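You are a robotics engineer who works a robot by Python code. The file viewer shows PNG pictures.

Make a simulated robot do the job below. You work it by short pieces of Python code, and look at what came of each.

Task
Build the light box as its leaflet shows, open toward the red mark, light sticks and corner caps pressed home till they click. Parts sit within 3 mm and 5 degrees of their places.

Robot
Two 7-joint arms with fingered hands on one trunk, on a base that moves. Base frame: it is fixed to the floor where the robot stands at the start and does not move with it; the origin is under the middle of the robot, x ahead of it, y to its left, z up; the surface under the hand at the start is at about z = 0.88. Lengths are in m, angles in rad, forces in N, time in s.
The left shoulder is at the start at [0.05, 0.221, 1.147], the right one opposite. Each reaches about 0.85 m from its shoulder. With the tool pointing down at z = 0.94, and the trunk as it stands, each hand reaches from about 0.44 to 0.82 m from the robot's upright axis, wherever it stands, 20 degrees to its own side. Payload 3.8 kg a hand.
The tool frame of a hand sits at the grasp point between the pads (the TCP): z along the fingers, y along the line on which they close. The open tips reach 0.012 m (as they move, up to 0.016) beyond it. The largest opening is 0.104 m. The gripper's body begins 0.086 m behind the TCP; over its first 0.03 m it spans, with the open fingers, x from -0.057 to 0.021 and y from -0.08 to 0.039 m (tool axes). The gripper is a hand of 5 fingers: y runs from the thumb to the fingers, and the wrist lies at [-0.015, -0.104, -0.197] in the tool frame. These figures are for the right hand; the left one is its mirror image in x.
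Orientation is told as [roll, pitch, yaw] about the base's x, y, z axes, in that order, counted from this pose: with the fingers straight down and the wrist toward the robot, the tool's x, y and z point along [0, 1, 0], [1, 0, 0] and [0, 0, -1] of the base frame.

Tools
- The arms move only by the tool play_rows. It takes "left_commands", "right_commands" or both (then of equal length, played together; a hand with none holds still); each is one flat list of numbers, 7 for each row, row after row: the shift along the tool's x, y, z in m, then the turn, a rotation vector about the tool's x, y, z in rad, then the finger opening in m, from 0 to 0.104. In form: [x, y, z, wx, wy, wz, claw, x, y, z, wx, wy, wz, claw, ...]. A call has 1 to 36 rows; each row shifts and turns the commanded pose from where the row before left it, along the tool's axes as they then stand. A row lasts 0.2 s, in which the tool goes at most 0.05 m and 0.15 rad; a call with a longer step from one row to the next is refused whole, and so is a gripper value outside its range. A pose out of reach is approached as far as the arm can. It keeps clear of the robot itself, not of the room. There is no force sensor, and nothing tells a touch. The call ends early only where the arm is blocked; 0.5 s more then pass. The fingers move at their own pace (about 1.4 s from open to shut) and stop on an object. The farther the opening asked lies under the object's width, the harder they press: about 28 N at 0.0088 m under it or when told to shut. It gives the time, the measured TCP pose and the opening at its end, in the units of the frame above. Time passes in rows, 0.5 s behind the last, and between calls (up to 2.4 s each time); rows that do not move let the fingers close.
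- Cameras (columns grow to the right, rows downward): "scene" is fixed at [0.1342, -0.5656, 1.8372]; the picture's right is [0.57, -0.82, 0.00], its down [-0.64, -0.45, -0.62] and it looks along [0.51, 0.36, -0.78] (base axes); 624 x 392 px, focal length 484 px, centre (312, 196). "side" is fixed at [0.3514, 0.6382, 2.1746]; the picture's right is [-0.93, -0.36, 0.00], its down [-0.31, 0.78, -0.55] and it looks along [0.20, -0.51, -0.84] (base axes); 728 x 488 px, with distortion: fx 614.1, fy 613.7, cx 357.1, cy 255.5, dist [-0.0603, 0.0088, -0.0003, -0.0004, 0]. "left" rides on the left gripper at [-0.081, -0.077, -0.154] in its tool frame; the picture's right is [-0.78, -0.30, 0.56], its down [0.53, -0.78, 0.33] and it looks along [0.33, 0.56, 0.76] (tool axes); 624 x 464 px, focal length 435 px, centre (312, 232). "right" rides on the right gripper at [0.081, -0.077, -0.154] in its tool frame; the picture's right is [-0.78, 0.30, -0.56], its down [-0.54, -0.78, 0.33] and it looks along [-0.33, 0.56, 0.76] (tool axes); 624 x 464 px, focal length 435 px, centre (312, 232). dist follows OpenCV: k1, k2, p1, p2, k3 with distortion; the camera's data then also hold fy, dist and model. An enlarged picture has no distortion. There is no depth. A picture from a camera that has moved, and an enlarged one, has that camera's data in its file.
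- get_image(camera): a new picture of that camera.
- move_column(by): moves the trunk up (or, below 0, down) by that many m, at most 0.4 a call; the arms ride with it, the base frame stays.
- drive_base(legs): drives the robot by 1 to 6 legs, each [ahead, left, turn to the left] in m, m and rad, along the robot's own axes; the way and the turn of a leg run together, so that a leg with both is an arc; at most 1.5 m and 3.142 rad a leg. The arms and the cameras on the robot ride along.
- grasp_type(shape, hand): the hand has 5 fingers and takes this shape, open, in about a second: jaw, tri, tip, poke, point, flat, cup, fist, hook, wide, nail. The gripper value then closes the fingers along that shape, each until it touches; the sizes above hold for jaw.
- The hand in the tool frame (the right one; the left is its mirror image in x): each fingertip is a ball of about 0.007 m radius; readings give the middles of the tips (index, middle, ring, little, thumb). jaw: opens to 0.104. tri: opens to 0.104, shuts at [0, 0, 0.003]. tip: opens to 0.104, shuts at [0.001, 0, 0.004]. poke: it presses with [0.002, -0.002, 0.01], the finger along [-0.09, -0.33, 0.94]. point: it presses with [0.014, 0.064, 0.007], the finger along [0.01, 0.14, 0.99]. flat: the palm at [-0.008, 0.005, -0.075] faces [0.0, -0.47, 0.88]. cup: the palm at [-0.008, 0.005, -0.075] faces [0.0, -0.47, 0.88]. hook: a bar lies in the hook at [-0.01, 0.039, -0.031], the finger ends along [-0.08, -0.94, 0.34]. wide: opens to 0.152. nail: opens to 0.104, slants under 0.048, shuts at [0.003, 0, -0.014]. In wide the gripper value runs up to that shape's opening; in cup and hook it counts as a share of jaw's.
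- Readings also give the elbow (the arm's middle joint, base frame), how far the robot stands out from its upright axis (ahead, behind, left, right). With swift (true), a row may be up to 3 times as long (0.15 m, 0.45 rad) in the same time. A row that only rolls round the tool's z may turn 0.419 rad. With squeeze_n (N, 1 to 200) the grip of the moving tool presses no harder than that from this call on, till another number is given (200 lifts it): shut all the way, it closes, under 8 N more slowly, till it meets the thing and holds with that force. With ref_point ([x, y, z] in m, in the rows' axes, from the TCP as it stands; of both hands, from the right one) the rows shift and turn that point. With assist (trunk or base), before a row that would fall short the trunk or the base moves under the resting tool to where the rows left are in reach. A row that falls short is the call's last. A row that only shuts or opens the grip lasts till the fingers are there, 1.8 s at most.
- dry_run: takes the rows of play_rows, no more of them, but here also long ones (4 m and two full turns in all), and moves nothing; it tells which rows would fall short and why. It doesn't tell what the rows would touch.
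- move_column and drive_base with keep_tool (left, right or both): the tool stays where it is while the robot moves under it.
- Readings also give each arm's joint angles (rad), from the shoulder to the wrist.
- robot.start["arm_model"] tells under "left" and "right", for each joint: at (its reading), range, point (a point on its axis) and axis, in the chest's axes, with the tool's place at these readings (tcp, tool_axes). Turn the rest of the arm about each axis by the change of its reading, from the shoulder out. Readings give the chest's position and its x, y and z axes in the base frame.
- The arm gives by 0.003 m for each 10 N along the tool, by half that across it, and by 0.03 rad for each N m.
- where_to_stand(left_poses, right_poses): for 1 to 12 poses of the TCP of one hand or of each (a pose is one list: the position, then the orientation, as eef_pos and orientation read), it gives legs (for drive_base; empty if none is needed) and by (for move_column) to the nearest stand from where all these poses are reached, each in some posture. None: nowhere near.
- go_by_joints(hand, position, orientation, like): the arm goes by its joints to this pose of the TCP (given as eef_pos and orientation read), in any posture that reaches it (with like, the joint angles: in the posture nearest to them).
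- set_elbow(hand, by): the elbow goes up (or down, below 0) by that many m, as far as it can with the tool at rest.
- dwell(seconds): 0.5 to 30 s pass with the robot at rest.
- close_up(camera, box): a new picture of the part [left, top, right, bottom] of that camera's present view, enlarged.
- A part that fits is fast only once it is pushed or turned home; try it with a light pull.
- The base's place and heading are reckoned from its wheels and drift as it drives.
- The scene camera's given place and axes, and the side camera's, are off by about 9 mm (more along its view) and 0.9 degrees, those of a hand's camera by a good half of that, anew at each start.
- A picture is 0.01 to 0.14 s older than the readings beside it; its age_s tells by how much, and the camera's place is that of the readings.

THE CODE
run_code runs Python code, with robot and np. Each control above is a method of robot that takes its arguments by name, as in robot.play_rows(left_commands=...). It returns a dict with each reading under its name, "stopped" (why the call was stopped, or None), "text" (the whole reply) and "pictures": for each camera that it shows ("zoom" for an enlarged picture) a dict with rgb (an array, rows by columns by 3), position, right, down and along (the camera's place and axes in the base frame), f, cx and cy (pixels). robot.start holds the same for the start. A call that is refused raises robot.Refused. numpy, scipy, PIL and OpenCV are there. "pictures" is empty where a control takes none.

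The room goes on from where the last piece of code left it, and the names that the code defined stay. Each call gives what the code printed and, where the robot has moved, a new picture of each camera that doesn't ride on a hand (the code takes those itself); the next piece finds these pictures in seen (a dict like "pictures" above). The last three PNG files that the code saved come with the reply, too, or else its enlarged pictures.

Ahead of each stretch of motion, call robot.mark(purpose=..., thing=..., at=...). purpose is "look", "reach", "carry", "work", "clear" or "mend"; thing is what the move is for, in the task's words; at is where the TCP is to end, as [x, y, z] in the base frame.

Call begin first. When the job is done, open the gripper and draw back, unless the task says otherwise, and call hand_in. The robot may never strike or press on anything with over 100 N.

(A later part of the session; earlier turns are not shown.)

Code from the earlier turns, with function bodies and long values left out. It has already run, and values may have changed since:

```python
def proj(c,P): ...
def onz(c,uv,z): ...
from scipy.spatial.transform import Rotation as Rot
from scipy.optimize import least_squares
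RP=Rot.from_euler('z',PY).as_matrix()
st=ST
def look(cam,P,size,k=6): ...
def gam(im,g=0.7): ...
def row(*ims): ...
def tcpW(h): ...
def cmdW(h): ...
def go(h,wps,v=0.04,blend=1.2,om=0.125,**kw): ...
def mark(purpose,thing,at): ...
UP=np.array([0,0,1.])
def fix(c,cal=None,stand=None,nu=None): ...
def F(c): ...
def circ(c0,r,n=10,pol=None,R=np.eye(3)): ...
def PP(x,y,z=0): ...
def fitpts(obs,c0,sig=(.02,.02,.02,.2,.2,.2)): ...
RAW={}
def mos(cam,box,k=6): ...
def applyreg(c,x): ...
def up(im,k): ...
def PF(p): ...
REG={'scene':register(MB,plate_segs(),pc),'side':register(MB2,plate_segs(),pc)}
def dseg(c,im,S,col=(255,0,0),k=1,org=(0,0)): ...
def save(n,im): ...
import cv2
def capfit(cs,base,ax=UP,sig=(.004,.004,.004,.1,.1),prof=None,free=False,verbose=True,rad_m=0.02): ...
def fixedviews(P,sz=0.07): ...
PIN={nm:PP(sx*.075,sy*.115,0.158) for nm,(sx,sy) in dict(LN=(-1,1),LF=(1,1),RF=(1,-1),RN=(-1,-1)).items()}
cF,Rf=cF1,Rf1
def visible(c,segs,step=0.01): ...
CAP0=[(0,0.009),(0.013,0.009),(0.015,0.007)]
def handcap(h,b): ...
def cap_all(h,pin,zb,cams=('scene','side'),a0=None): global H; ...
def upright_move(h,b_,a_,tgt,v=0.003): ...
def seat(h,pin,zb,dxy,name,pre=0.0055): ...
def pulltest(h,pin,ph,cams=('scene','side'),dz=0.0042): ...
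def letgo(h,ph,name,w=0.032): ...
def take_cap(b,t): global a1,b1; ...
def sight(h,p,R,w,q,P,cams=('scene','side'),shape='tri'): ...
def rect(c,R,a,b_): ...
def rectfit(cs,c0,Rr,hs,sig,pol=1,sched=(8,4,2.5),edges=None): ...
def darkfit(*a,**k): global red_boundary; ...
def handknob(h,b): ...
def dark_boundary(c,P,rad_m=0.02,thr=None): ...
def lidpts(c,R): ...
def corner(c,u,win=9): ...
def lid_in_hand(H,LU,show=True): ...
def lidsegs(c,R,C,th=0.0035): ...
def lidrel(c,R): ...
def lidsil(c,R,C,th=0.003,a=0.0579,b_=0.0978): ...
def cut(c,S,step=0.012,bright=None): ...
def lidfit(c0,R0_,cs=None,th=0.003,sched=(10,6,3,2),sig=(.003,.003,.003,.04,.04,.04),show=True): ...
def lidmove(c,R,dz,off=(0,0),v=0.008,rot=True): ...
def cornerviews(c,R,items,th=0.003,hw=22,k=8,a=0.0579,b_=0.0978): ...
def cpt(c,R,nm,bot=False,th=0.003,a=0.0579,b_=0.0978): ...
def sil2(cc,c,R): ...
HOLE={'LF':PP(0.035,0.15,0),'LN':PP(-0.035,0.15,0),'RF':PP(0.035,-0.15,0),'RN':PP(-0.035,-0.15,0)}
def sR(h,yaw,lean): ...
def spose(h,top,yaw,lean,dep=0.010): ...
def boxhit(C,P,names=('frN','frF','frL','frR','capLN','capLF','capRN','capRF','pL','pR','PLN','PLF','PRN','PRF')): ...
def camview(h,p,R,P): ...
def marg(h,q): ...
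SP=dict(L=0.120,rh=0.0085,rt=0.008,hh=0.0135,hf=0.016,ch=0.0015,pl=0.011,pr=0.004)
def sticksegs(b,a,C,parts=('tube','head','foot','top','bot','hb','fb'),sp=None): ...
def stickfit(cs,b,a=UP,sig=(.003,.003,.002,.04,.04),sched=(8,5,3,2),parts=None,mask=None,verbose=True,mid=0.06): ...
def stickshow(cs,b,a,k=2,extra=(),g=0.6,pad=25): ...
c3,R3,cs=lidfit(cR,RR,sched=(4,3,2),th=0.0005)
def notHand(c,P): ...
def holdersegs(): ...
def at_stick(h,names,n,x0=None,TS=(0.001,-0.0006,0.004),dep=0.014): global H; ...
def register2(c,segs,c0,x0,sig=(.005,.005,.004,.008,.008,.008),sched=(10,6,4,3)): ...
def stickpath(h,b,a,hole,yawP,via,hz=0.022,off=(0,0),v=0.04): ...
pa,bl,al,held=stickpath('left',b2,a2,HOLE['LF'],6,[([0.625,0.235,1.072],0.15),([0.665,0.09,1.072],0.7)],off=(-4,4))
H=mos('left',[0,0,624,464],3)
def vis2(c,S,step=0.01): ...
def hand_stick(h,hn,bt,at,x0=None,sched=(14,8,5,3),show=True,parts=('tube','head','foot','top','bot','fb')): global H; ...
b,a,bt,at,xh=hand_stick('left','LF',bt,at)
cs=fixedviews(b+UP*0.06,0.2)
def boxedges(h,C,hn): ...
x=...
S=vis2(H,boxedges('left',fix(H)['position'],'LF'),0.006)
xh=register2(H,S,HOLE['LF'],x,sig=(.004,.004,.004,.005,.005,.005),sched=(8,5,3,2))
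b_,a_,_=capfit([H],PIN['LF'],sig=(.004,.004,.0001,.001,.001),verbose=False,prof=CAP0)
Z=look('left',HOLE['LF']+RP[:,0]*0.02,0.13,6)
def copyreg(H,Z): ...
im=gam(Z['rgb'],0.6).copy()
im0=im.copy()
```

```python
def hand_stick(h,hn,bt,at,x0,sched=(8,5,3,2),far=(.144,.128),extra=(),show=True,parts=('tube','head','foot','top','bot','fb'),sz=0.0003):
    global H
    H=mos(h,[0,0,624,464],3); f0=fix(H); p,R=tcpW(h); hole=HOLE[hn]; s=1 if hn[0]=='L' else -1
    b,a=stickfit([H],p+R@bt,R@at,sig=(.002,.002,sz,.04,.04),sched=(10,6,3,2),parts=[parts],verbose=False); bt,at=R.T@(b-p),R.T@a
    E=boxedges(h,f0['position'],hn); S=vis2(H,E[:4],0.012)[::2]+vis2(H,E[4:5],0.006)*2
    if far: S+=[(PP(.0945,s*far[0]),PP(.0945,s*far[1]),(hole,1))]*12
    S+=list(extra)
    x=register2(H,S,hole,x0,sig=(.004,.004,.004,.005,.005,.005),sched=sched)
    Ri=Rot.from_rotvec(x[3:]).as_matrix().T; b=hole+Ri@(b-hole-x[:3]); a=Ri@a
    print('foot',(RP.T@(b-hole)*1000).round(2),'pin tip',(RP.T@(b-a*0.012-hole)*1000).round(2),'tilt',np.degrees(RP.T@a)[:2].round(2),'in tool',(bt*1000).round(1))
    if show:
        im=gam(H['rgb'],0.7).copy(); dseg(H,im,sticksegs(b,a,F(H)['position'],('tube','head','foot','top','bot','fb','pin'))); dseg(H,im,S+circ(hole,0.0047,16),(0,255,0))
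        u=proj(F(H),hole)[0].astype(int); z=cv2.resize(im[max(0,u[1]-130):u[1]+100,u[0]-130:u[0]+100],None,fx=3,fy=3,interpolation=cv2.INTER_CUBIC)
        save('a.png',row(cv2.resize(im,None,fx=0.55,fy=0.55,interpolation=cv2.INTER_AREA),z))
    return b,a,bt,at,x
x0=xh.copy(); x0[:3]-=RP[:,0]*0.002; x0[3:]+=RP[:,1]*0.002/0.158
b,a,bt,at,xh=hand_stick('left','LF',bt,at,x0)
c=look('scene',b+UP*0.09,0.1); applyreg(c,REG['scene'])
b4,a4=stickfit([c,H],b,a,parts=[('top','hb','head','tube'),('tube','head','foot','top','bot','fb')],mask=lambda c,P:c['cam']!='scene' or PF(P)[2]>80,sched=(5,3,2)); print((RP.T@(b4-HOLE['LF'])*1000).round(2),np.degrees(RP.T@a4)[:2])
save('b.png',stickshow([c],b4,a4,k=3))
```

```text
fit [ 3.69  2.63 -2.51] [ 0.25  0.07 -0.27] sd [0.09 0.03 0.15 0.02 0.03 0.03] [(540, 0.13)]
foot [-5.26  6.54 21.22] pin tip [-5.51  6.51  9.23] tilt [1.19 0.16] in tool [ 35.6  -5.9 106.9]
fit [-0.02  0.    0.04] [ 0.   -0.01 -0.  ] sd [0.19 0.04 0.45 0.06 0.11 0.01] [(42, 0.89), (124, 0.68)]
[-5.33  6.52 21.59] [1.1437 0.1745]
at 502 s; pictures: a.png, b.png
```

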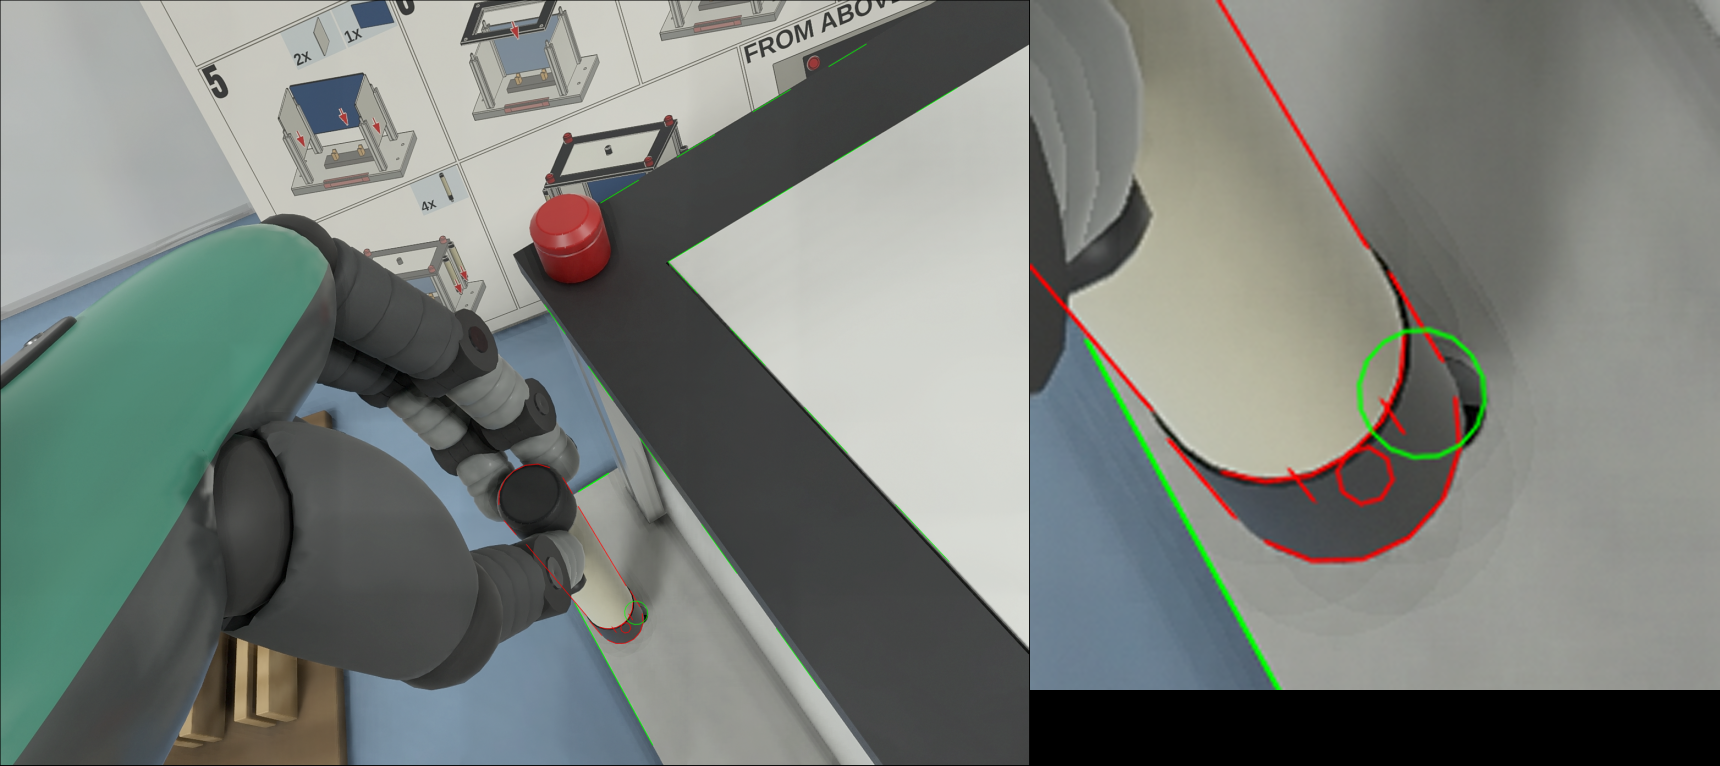

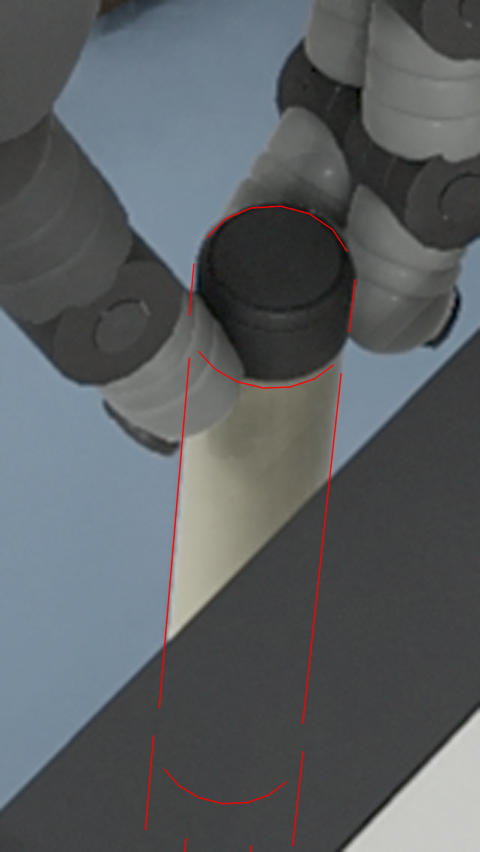

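```python
Z=look('left',HOLE['LF'],0.03,6); copyreg(H,Z); k=5; im=up(gam(Z['rgb'],0.6),k).copy(); im0=im.copy()
dseg(Z,im,circ(HOLE['LF'],0.0046,32),(0,255,0),k); dseg(Z,im,circ(HOLE['LF']+RP@np.array([-0.0012,0.0004,0]),0.0046,32),(255,0,0),k); save('a.png',row(im0,im))
```

```text
scaled
at 502 s; pictures: a.png
```

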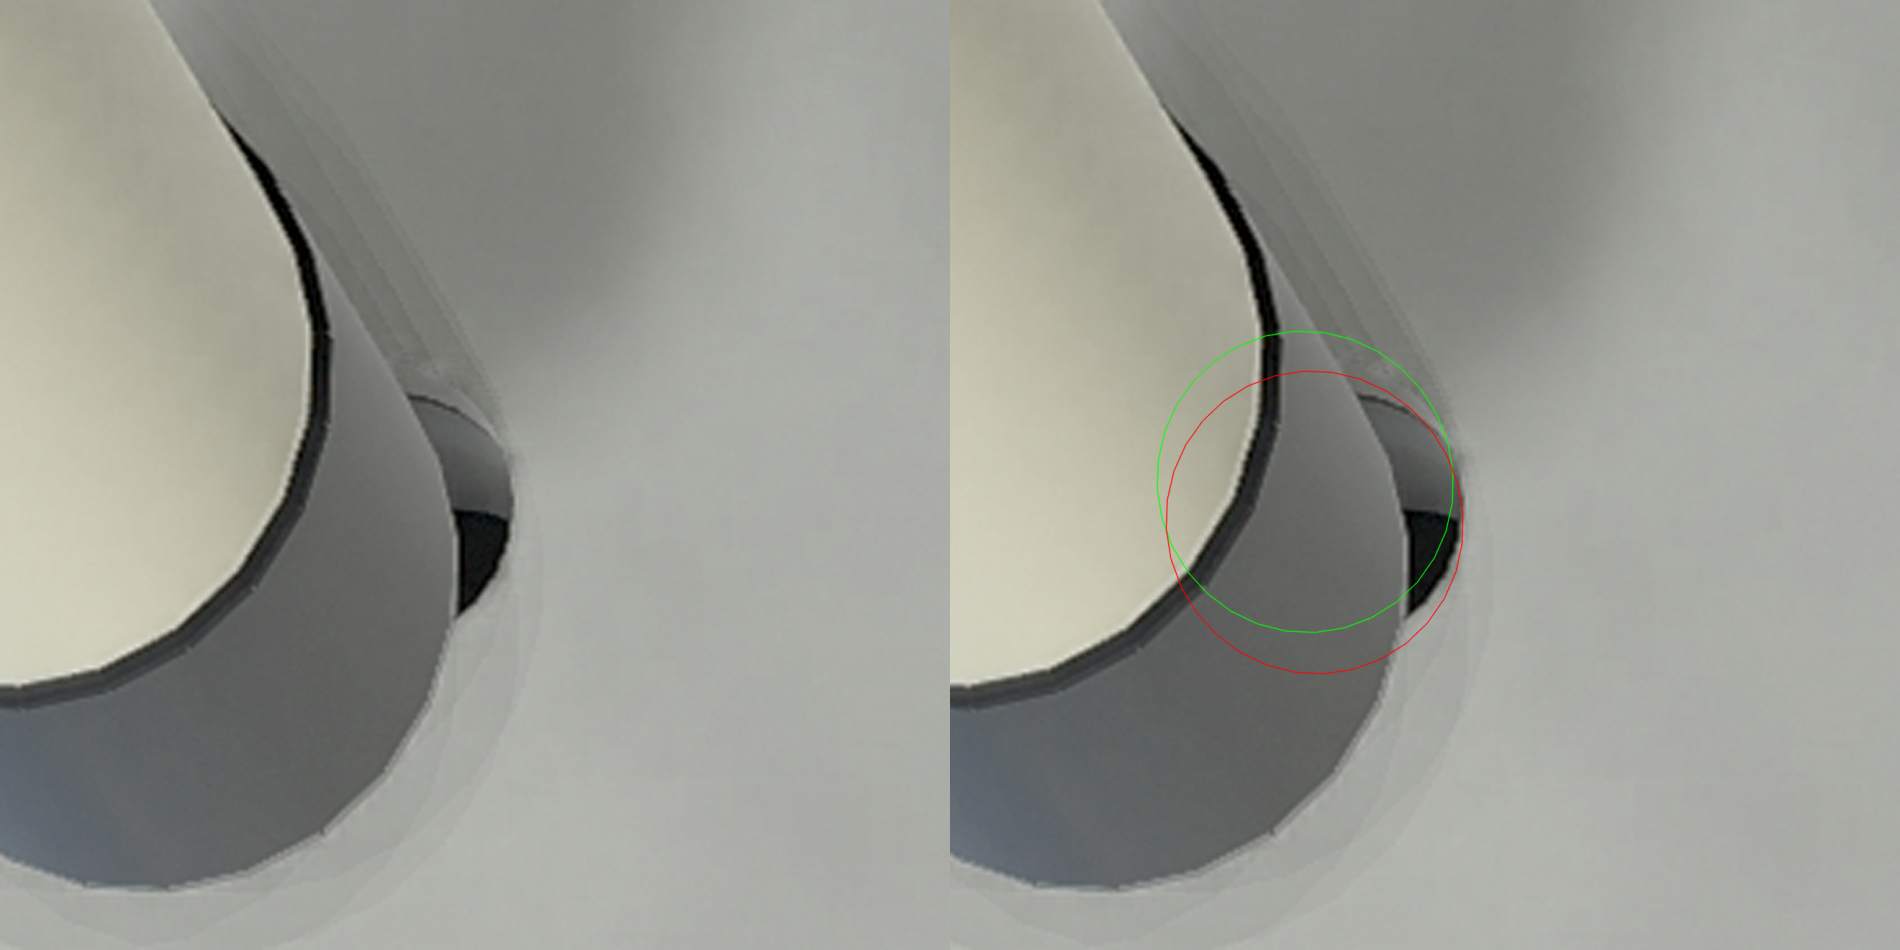

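```python
dh=RP@np.array([-0.001,0,0]); hole=HOLE['LF']
upright_move('left',b4,a4,hole+dh+UP*0.015,v=0.004)
b,a,bt,at,xh=hand_stick('left','LF',bt,at,xh)
c=look('scene',b+UP*0.09,0.1); applyreg(c,REG['scene']); save('b.png',stickshow([c],b,a,k=3))
```

```text
t 503.4 cmdT [ 0.6994 -0.0503  1.033 ] meas-cmd [ 0.5 -0.1  0.8] [-0.05 -0.04 -0.  ] w 0.0072 q [ 1.46  1.18 -1.64  2.22  0.67 -1.18  1.81] elbowT [0.47 0.34 1.25]
fit [ 3.78  2.18 -2.4 ] [ 0.15  0.11 -0.22] sd [0.09 0.03 0.14 0.02 0.03 0.03] [(542, 0.1)]
foot [-0.97 -2.83 14.61] pin tip [-0.97 -3.1   2.61] tilt [-0.02  1.3 ] in tool [ 32.9  -5.1 107.9]
at 503 s; pictures: scene, side, a.png, b.png
```

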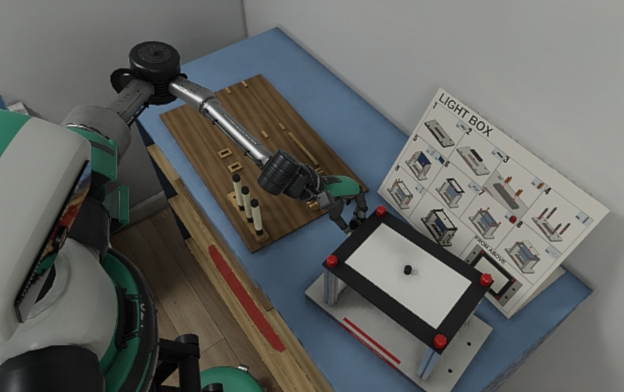

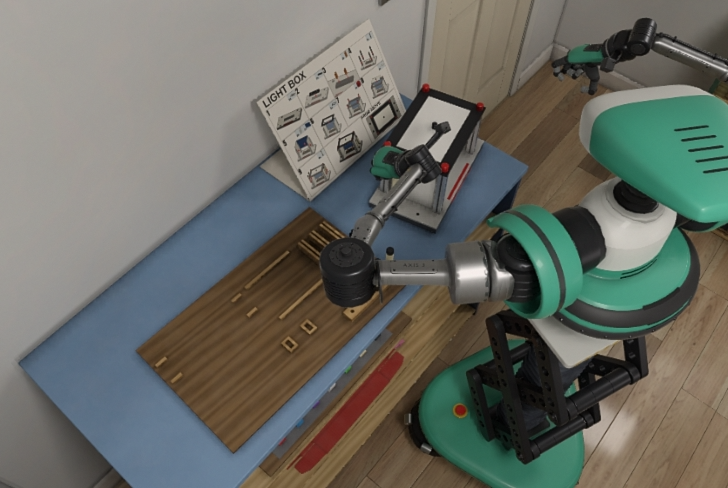

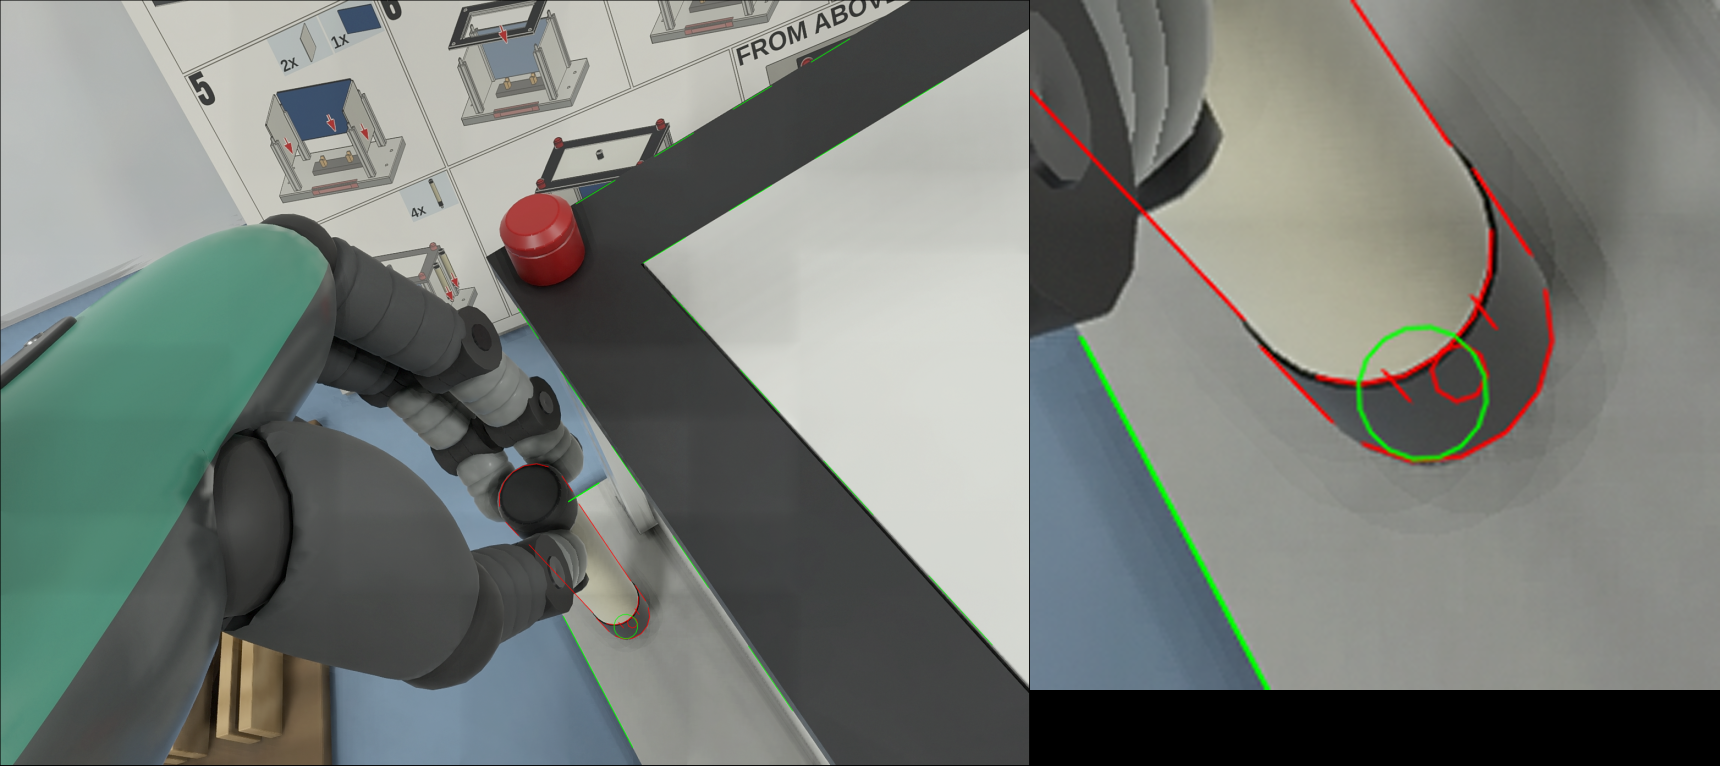

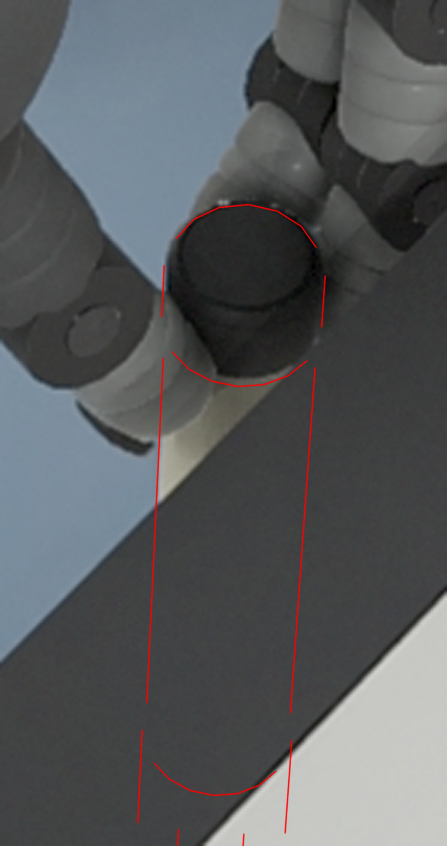

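```python
print(st['left_fingertips'])
p,R=cmdW('left'); go('left',[(p+RP@np.array([0.0,0.0029,0.0]),None,None,0.002)],blend=0.5); print(st['left_fingertips'])
b,a,bt,at,xh=hand_stick('left','LF',bt,at,xh)
```

```text
[[-0.0096, 0.0098, 0.0037], [0.0074, 0.0088, 0.0039], [0.025, -0.0044, -0.066], [0.0365, -0.0065, -0.0709], [-0.0013, -0.014, 0.0028]]
t 504.2 cmdT [ 0.6986 -0.0475  1.033 ] meas-cmd [ 0.6 -0.3  0.7] [-0.09 -0.01 -0.  ] w 0.0072 q [ 1.46  1.19 -1.64  2.22  0.67 -1.17  1.8 ] elbowT [0.47 0.34 1.26]
[[-0.0096, 0.0098, 0.0037], [0.0074, 0.0088, 0.0039], [0.025, -0.0044, -0.066], [0.0365, -0.0065, -0.0709], [-0.0013, -0.014, 0.0028]]
fit [ 2.91  2.48 -1.9 ] [ 0.15  0.09 -0.2 ] sd [0.09 0.03 0.14 0.02 0.03 0.03] [(534, 0.13)]
foot [-0.06 -0.24 14.04] pin tip [-0.06 -0.51  2.04] tilt [0.02 1.31] in tool [ 32.9  -5.1 108. ]
at 504 s; pictures: scene, side, a.png
```

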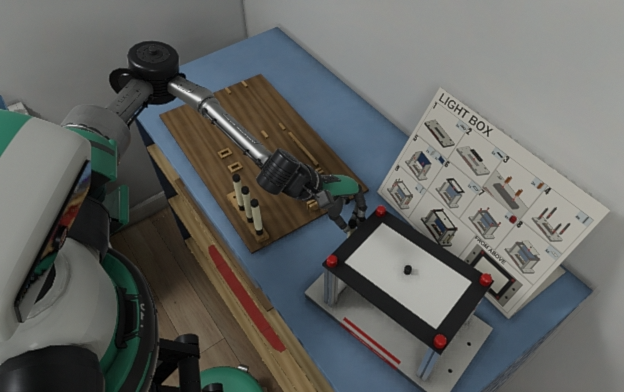

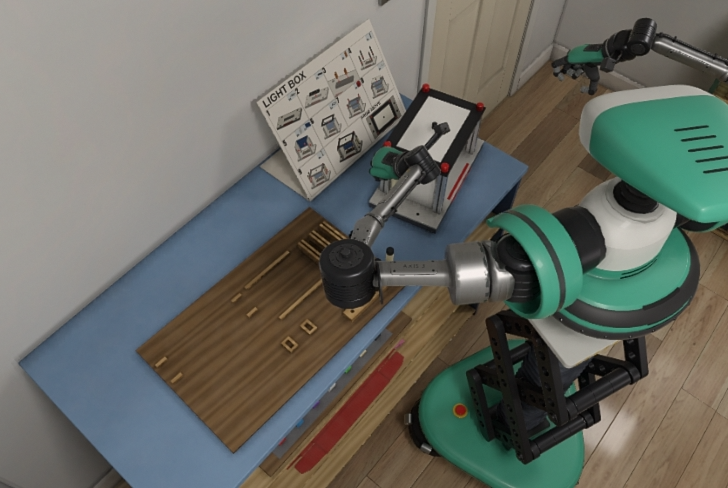

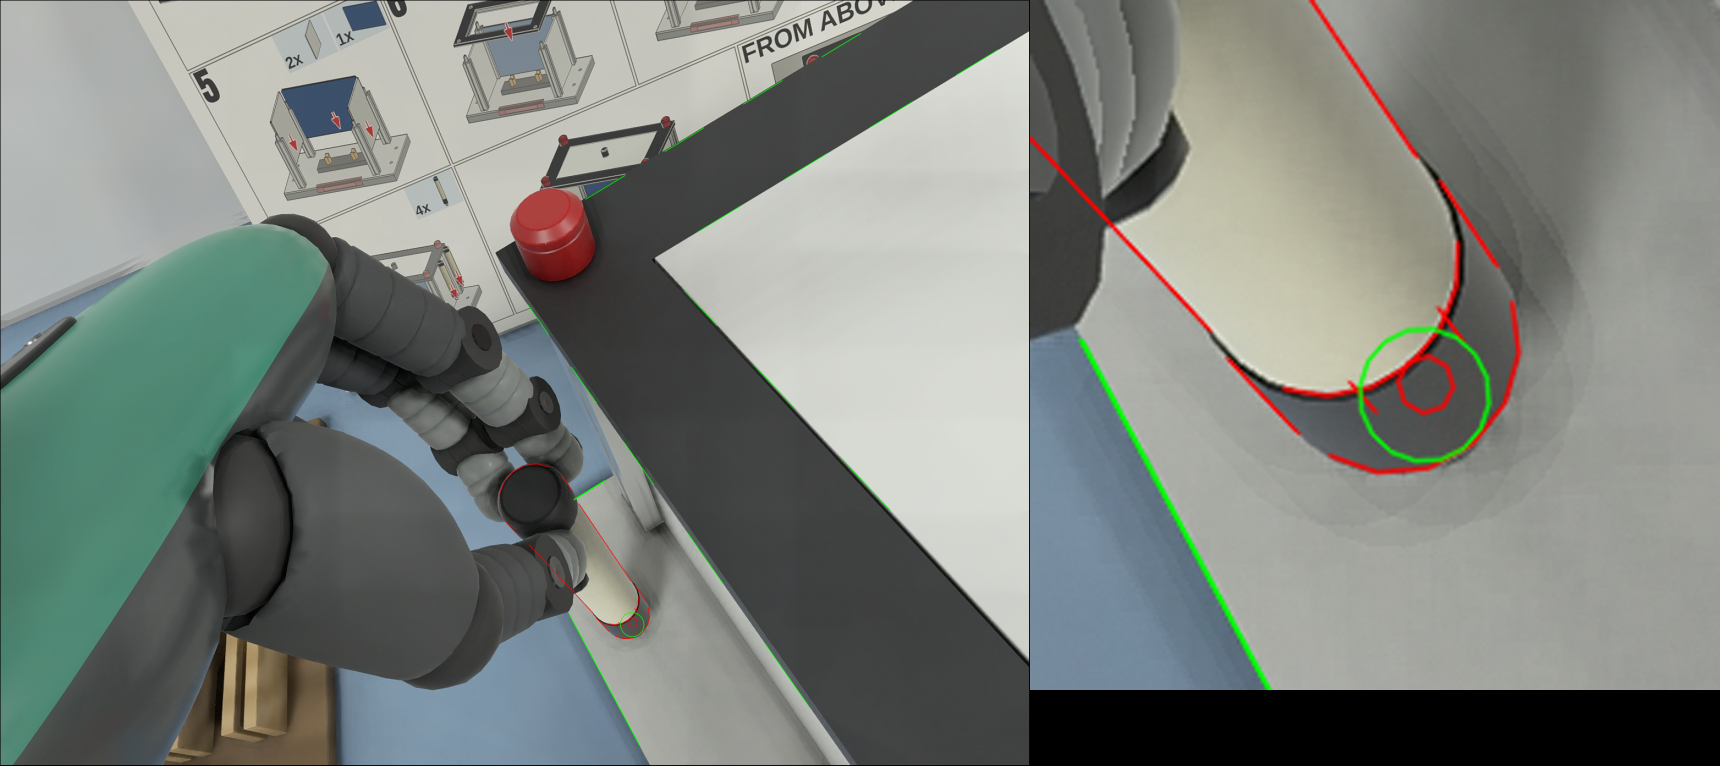

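```python
def stickseat(h,hole,b,a,name,pre=0.0055):
    p,R=cmdW(h); z0=RAW[h][0][2]; tip=b-a*0.012; d=hole-tip; d[2]=0; zb=b[2]-hole[2]; lean=(a-UP*a[2])*0.112
    mark('work',name,p+d-lean-UP*zb)
    go(h,[(p+d-UP*0.0008,None,None,0.002),(p+d-UP*(zb-0.0065),None,None,0.003)],blend=0.5); load=RAW[h][0][2]-z0
    return p+d-lean-UP*zb,z0,load
def stickpress(h,ph,z0,pre=0.0055):
    go(h,[(ph+UP*0.002,None,None,0.003),(ph-UP*pre,None,None,0.003)],blend=0.5); print('load mm',round(RAW[h][0][2]-z0,1))
ph,z0,load=stickseat('left',hole+dh,b,a,'first light stick'); print('load',load)
b5,a5,bt5,at5,xh=hand_stick('left','LF',bt,at,xh,sz=0.002)
```

```text
t 505.1 cmdT [ 0.6976 -0.0473  1.0255] meas-cmd [ 0.7 -0.5  4.6] [-0.18 -0.19  0.02] w 0.0076 q [ 1.45  1.19 -1.64  2.22  0.65 -1.17  1.81] elbowT [0.47 0.34 1.25]
load 3.866874233208195
fit [ 3.2   1.1  -0.01] [-0.22 -0.06 -0.44] sd [0.1  0.04 0.15 0.03 0.03 0.06] [(416, 0.07)]
foot [-0.88  1.29  8.11] pin tip [-0.99  1.1  -3.89] tilt [0.53 0.91] in tool [ 33.4  -5.4 108.8]
at 505 s; pictures: scene, side, a.png
```

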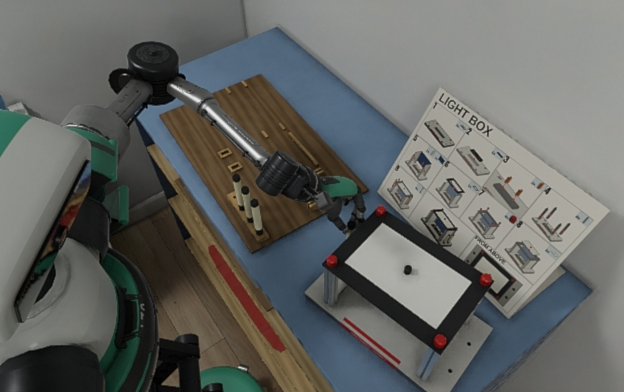

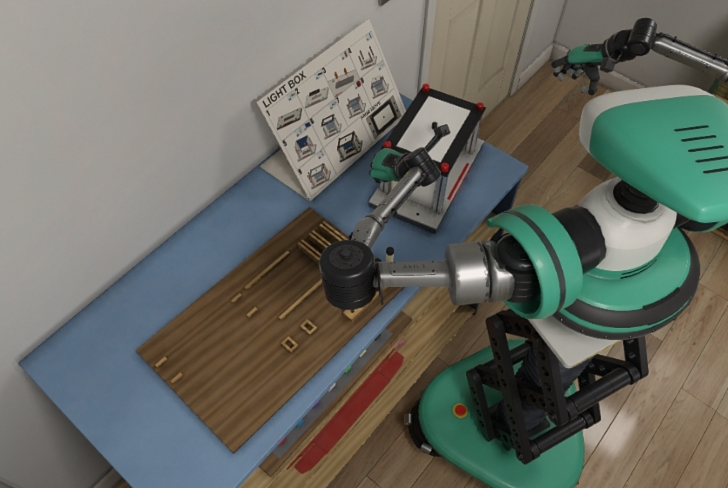

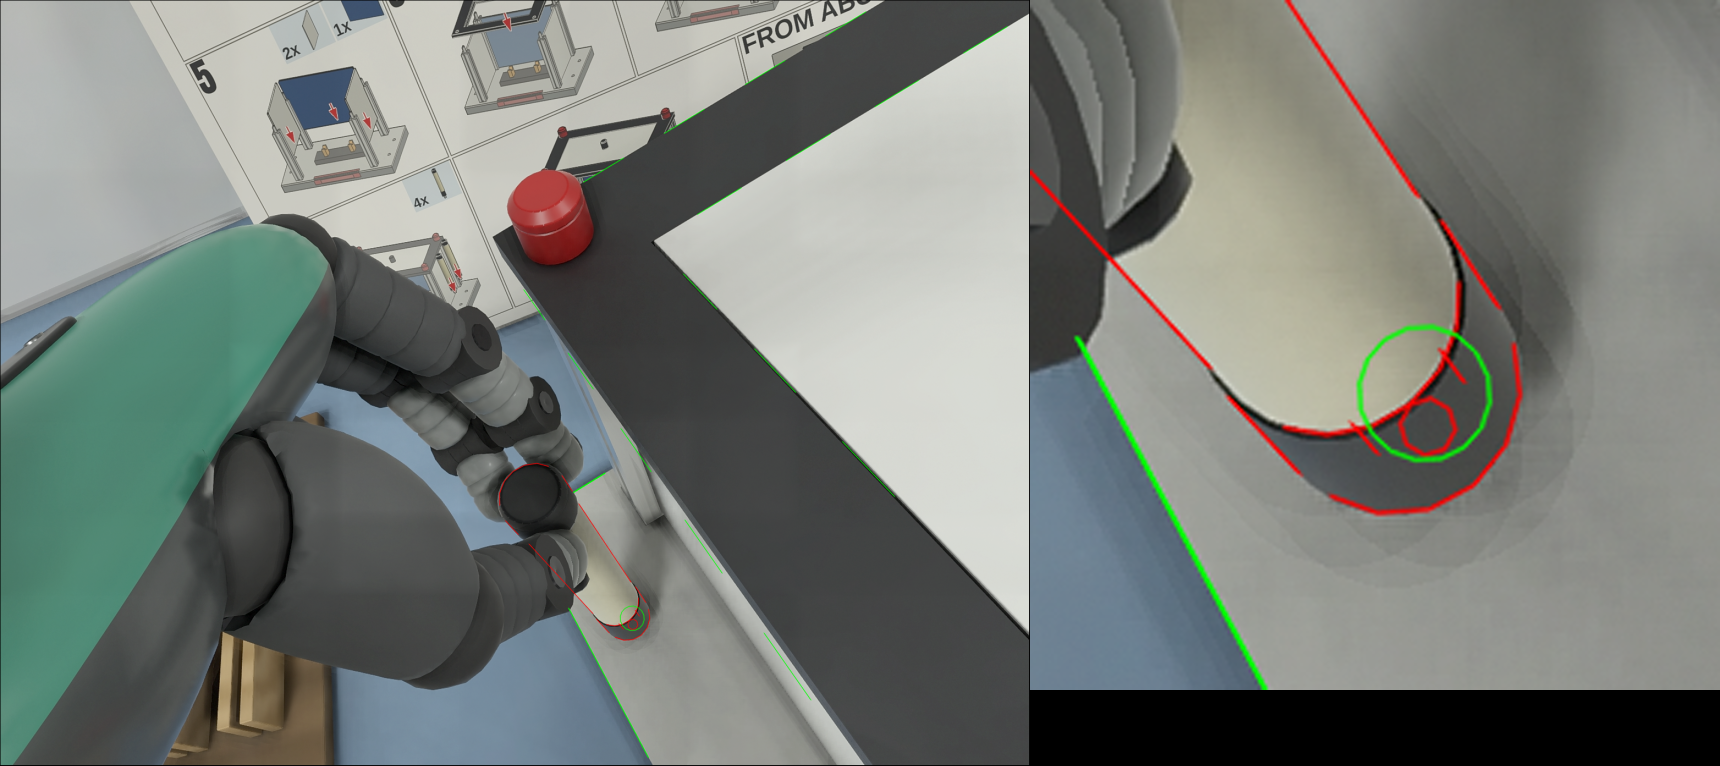

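```python
xg=np.r_[np.array([2.91,2.48,-1.9])/1000,np.radians([0.15,0.09,-0.2])]
def boxedges(h,C,hn):
    s=1 if hn[0]=='L' else -1; P_=lambda x,y,z:cF+Rf@np.array([x,y,z]); cam=(C-cF)@Rf; S=[]
    zz=-.008 if cam[1]*s>.1277 else 0
    S.append((P_(-.086,s*.1277,zz),P_(.086,s*.1277,zz),(cF+UP*zz,-1)))
    S.append((P_(.0877,s*.10,0),P_(.0877,-s*.12,0),(cF,-1)))
    Ls=rect(c3,R3,.0576,.0976); S+=[(Ls[0][0],Ls[0][1],(c3,1)),(*Ls[3 if s>0 else 1],(c3,1))]
    S.append((PP(-.094,s*.17,0),PP(.094,s*.17,0),(PP(0,0,0),1)))
    return S
print(PF(fix(H)['position']))
b5,a5,bt5,at5,xh=hand_stick('left','LF',bt,at,xg,sz=0.001,sched=(14,10,6,3,2))
c=look('scene',b5+UP*0.09,0.1); applyreg(c,REG['scene']); save('b.png',stickshow([c],b5,a5,k=3)); print(st['left_fingertips'])
```

```text
[-48.73 146.68 284.82]
fit [ 3.6   1.18 -0.72] [ 0.1  -0.   -0.15] sd [0.09 0.03 0.14 0.02 0.03 0.03] [(554, 0.14)]
foot [-1.37  1.2   9.23] pin tip [-1.45  0.94 -2.76] tilt [0.37 1.22] in tool [ 33.2  -5.5 108.4]
[[-0.0096, 0.0098, 0.0037], [0.0074, 0.0088, 0.0039], [0.025, -0.0044, -0.066], [0.0365, -0.0065, -0.0709], [-0.0013, -0.014, 0.0028]]
at 505 s; pictures: a.png, b.png
```

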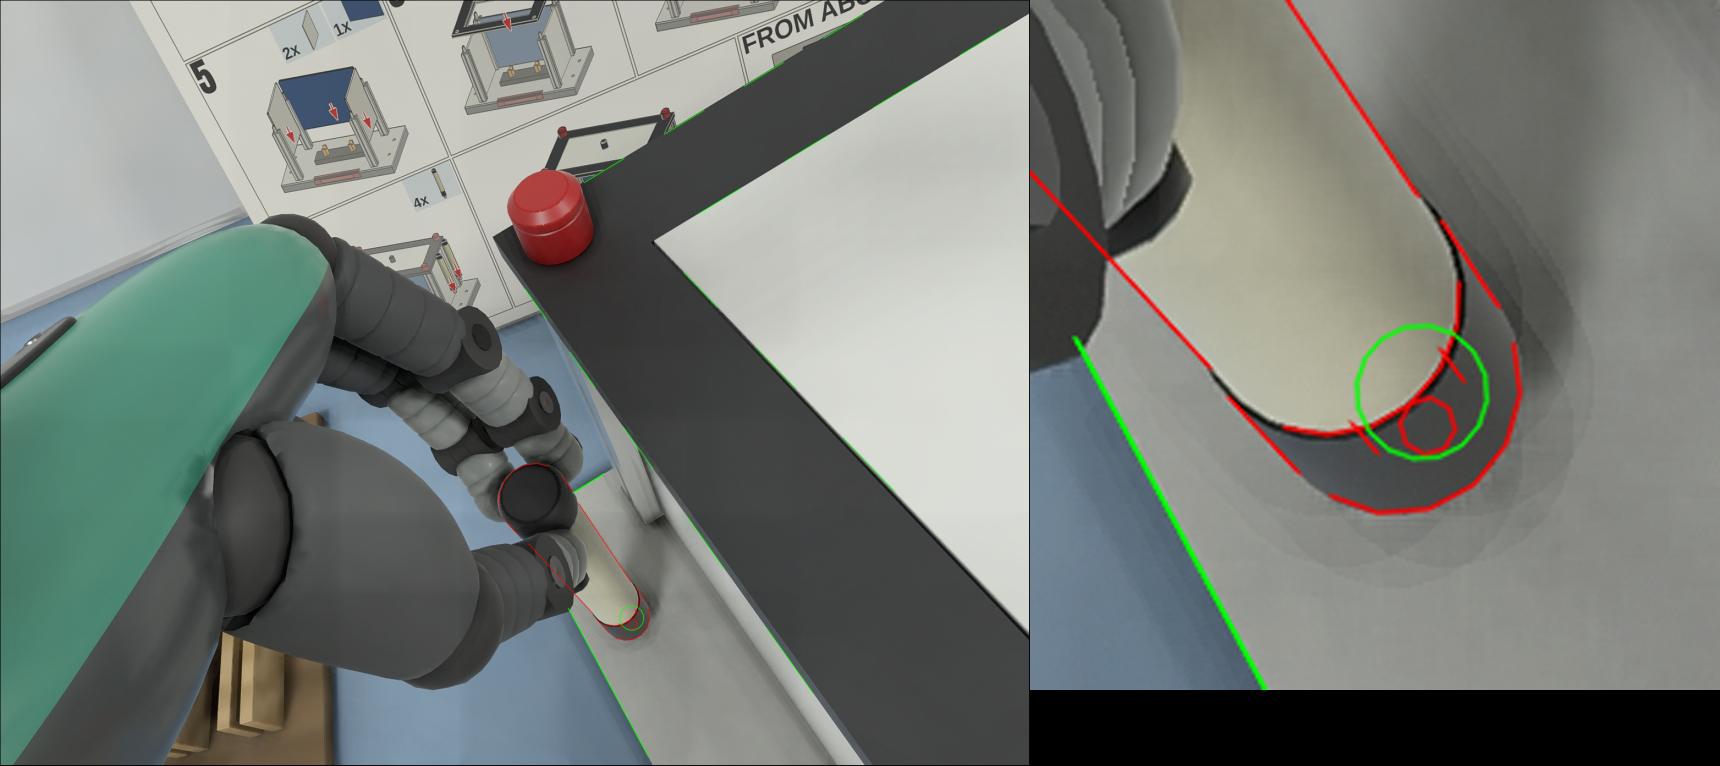

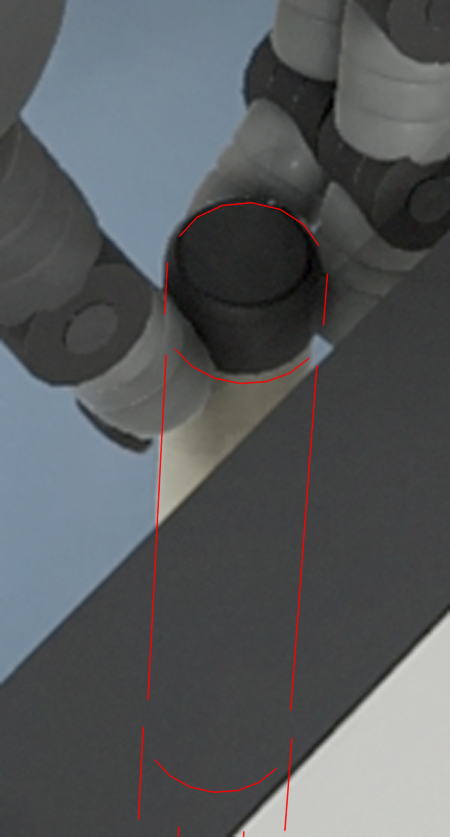

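```python
SP['pl']=0.011
p,R=cmdW('left'); mark('mend','first light stick',p+UP*0.005)
go('left',[(p+UP*0.005,None,None,0.003),(p+UP*0.0052+RP@np.array([0.0004,-0.0007,0]),None,None,0.002)],blend=0.4)
b,a,bt,at,xh=hand_stick('left','LF',bt,at,xg,sched=(14,10,6,3,2))
```

```text
t 506.0 cmdT [ 0.6981 -0.0479  1.0307] meas-cmd [0.3 0.3 2. ] [-0.12 -0.09  0.01] w 0.0076 q [ 1.45  1.19 -1.64  2.22  0.66 -1.17  1.81] elbowT [0.47 0.34 1.26]
fit [ 3.13  1.15 -0.96] [ 0.09 -0.02 -0.16] sd [0.09 0.03 0.14 0.02 0.03 0.03] [(558, 0.15)]
foot [-0.64  0.68 11.03] pin tip [-0.64  0.38 -0.96] tilt [-0.03  1.4 ] in tool [ 32.7  -4.8 108.2]
at 506 s; pictures: scene, side, a.png
```

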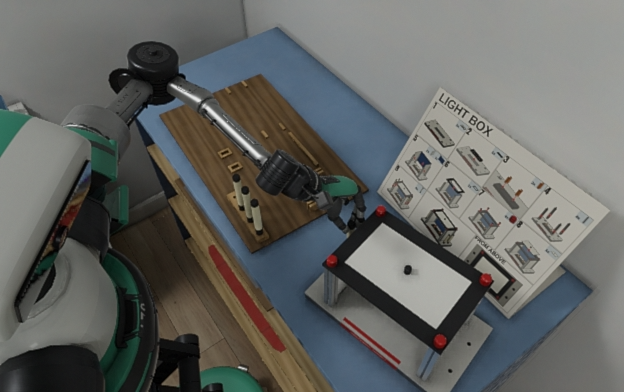

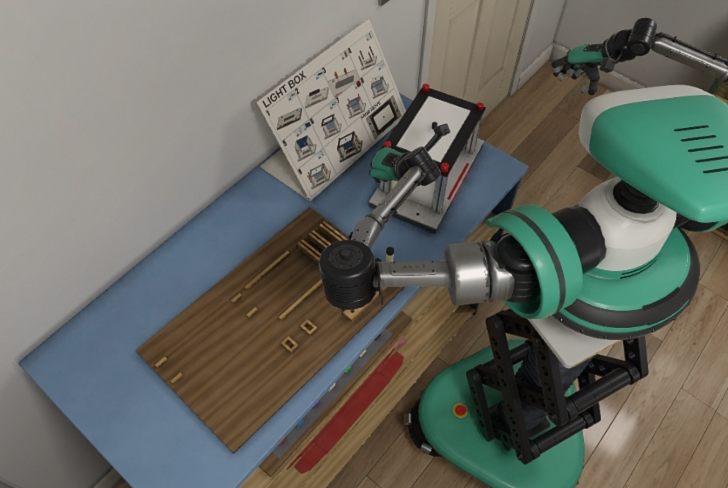

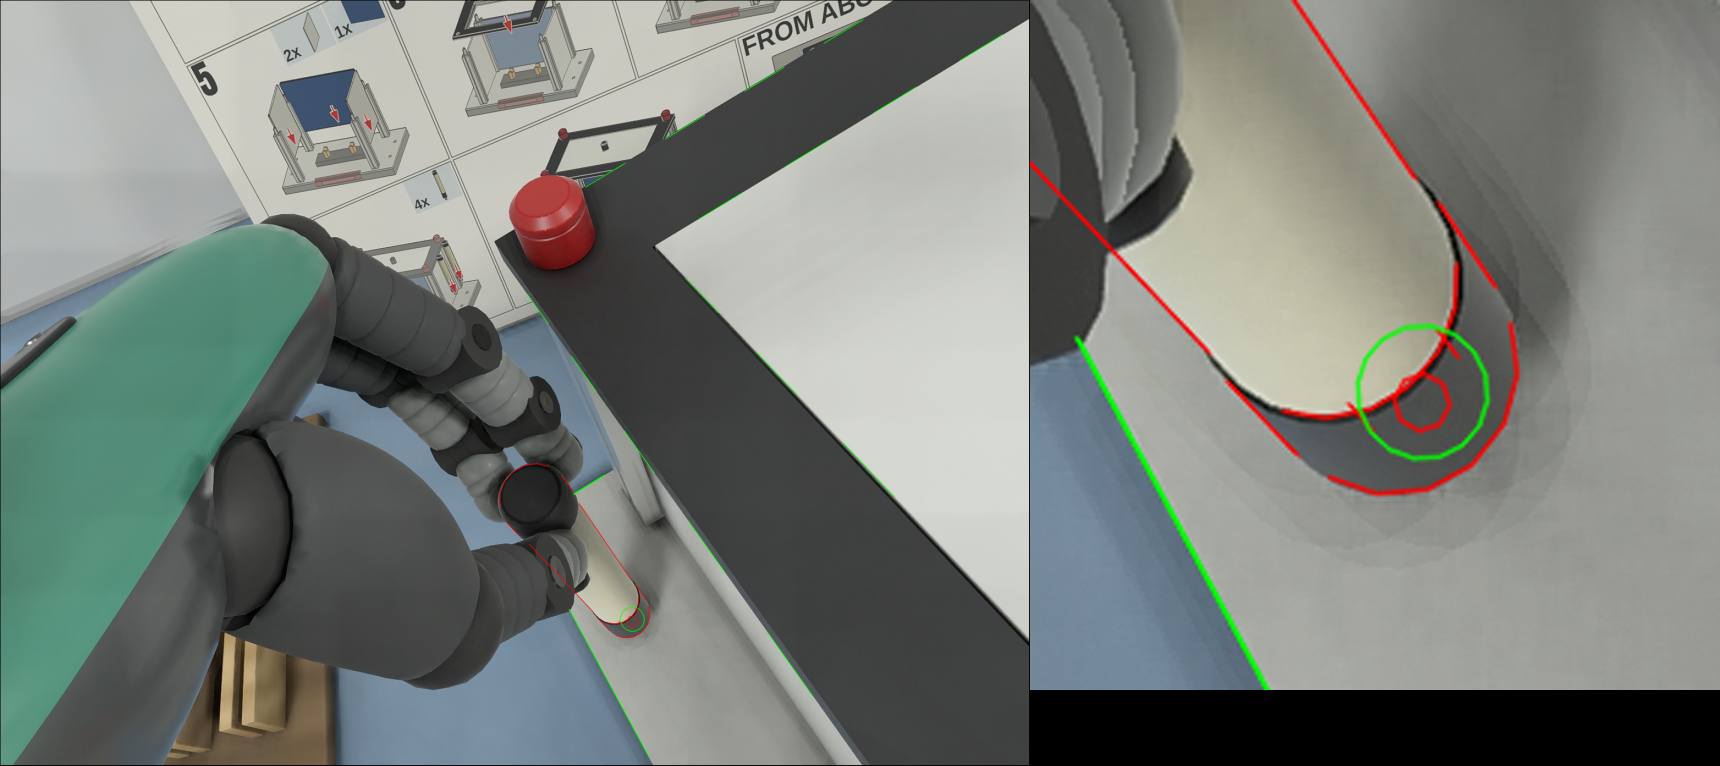

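```python
k=1; sc=Z['rgb'].shape[1]/950
for u in[(408,395),(440,402),(470,417),(495,443),(509,472),(513,503),(508,545),(495,575),(478,598),(460,614)]:
    print((RP.T@(onz(F(Z),(np.array(u)+0.5)*sc-0.5,hole[2])-hole)*1000).round(2)[:2],end=' ')
P=np.array([(RP.T@(onz(F(Z),(np.array(u)+0.5)*sc-0.5,hole[2])-hole)*1000)[:2] for u in[(408,395),(440,402),(470,417),(495,443),(509,472),(513,503),(508,545),(495,575),(478,598),(460,614)]])
so=least_squares(lambda x:np.linalg.norm(P-x[:2],axis=1)-x[2],[-1,0,4.3]); print('\nfree',so.x,np.abs(so.fun).max())
for r in(4.0,4.35,4.7): so=least_squares(lambda x:np.linalg.norm(P-x,axis=1)-r,[-1,0]); print(r,so.x,np.abs(so.fun).max())
L=[]
for cam,n in(('scene','RF'),('scene','RN'),('side','LN')):
    c=look(cam,HOLE[n],0.03); applyreg(c,REG[cam]); kk=450/c['rgb'].shape[0]; im=cv2.resize(gam(c['rgb'],0.7),None,fx=kk,fy=kk,interpolation=cv2.INTER_CUBIC).copy(); dseg(c,im,circ(HOLE[n],0.004,32)+circ(HOLE[n],0.005,32),(255,0,0),kk); L.append(im)
save('a.png',row(*L))
```

```text
[ 1.36 -2.81] [ 0.66 -3.55] [-0.21 -4.1 ] [-1.28 -4.34] [-2.24 -4.24] [-3.1  -3.84] [-4.1  -3.04] [-4.66 -2.21] [-4.98 -1.4 ] [-5.11 -0.67] 
free [-1.4755 -0.7182  3.5654] 0.06666408859775252
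4.0 [-1.2863 -0.1981] 0.2856397967311257
4.35 [-1.1374  0.2127] 0.43262475109441034
4.7 [-0.992  0.614] 0.5493748137726202
at 506 s; pictures: a.png
```

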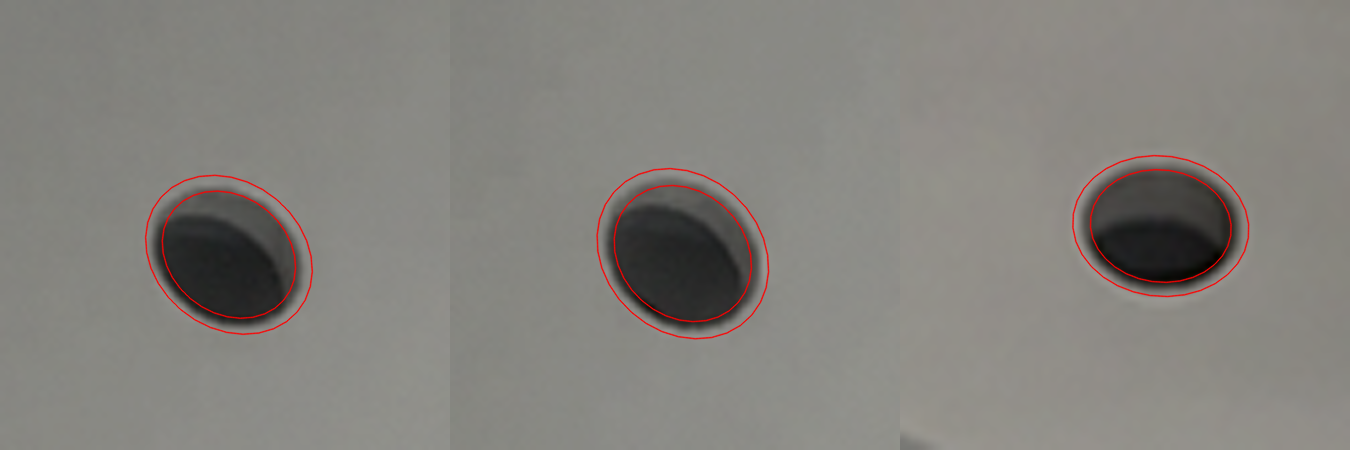

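```python
dh=RP@np.array([-0.00075,-0.0001,0])
p,R=cmdW('left'); d=RP@np.array([0.0001,-0.0007,0]); mark('work','first light stick',p-UP*0.012)
go('left',[(p+d,None,None,0.002),(p+d-UP*0.0042,None,None,0.002)],blend=0.4)
b,a,bt,at,xh=hand_stick('left','LF',bt,at,xg,sched=(14,10,6,3,2))
```

```text
t 507.1 cmdT [ 0.6984 -0.0485  1.0265] meas-cmd [-0.3  1.   1.6] [-0.12 -0.07 -0.02] w 0.0076 q [ 1.44  1.19 -1.64  2.22  0.65 -1.17  1.81] elbowT [0.47 0.34 1.25]
fit [ 2.6   1.49 -2.09] [ 0.08 -0.01 -0.16] sd [0.09 0.03 0.13 0.02 0.03 0.03] [(552, 0.15)]
foot [-0.04  0.19  7.75] pin tip [-0.03 -0.08 -4.25] tilt [-0.07  1.29] in tool [ 33.1  -4.7 108.2]
at 507 s; pictures: scene, side, a.png
```

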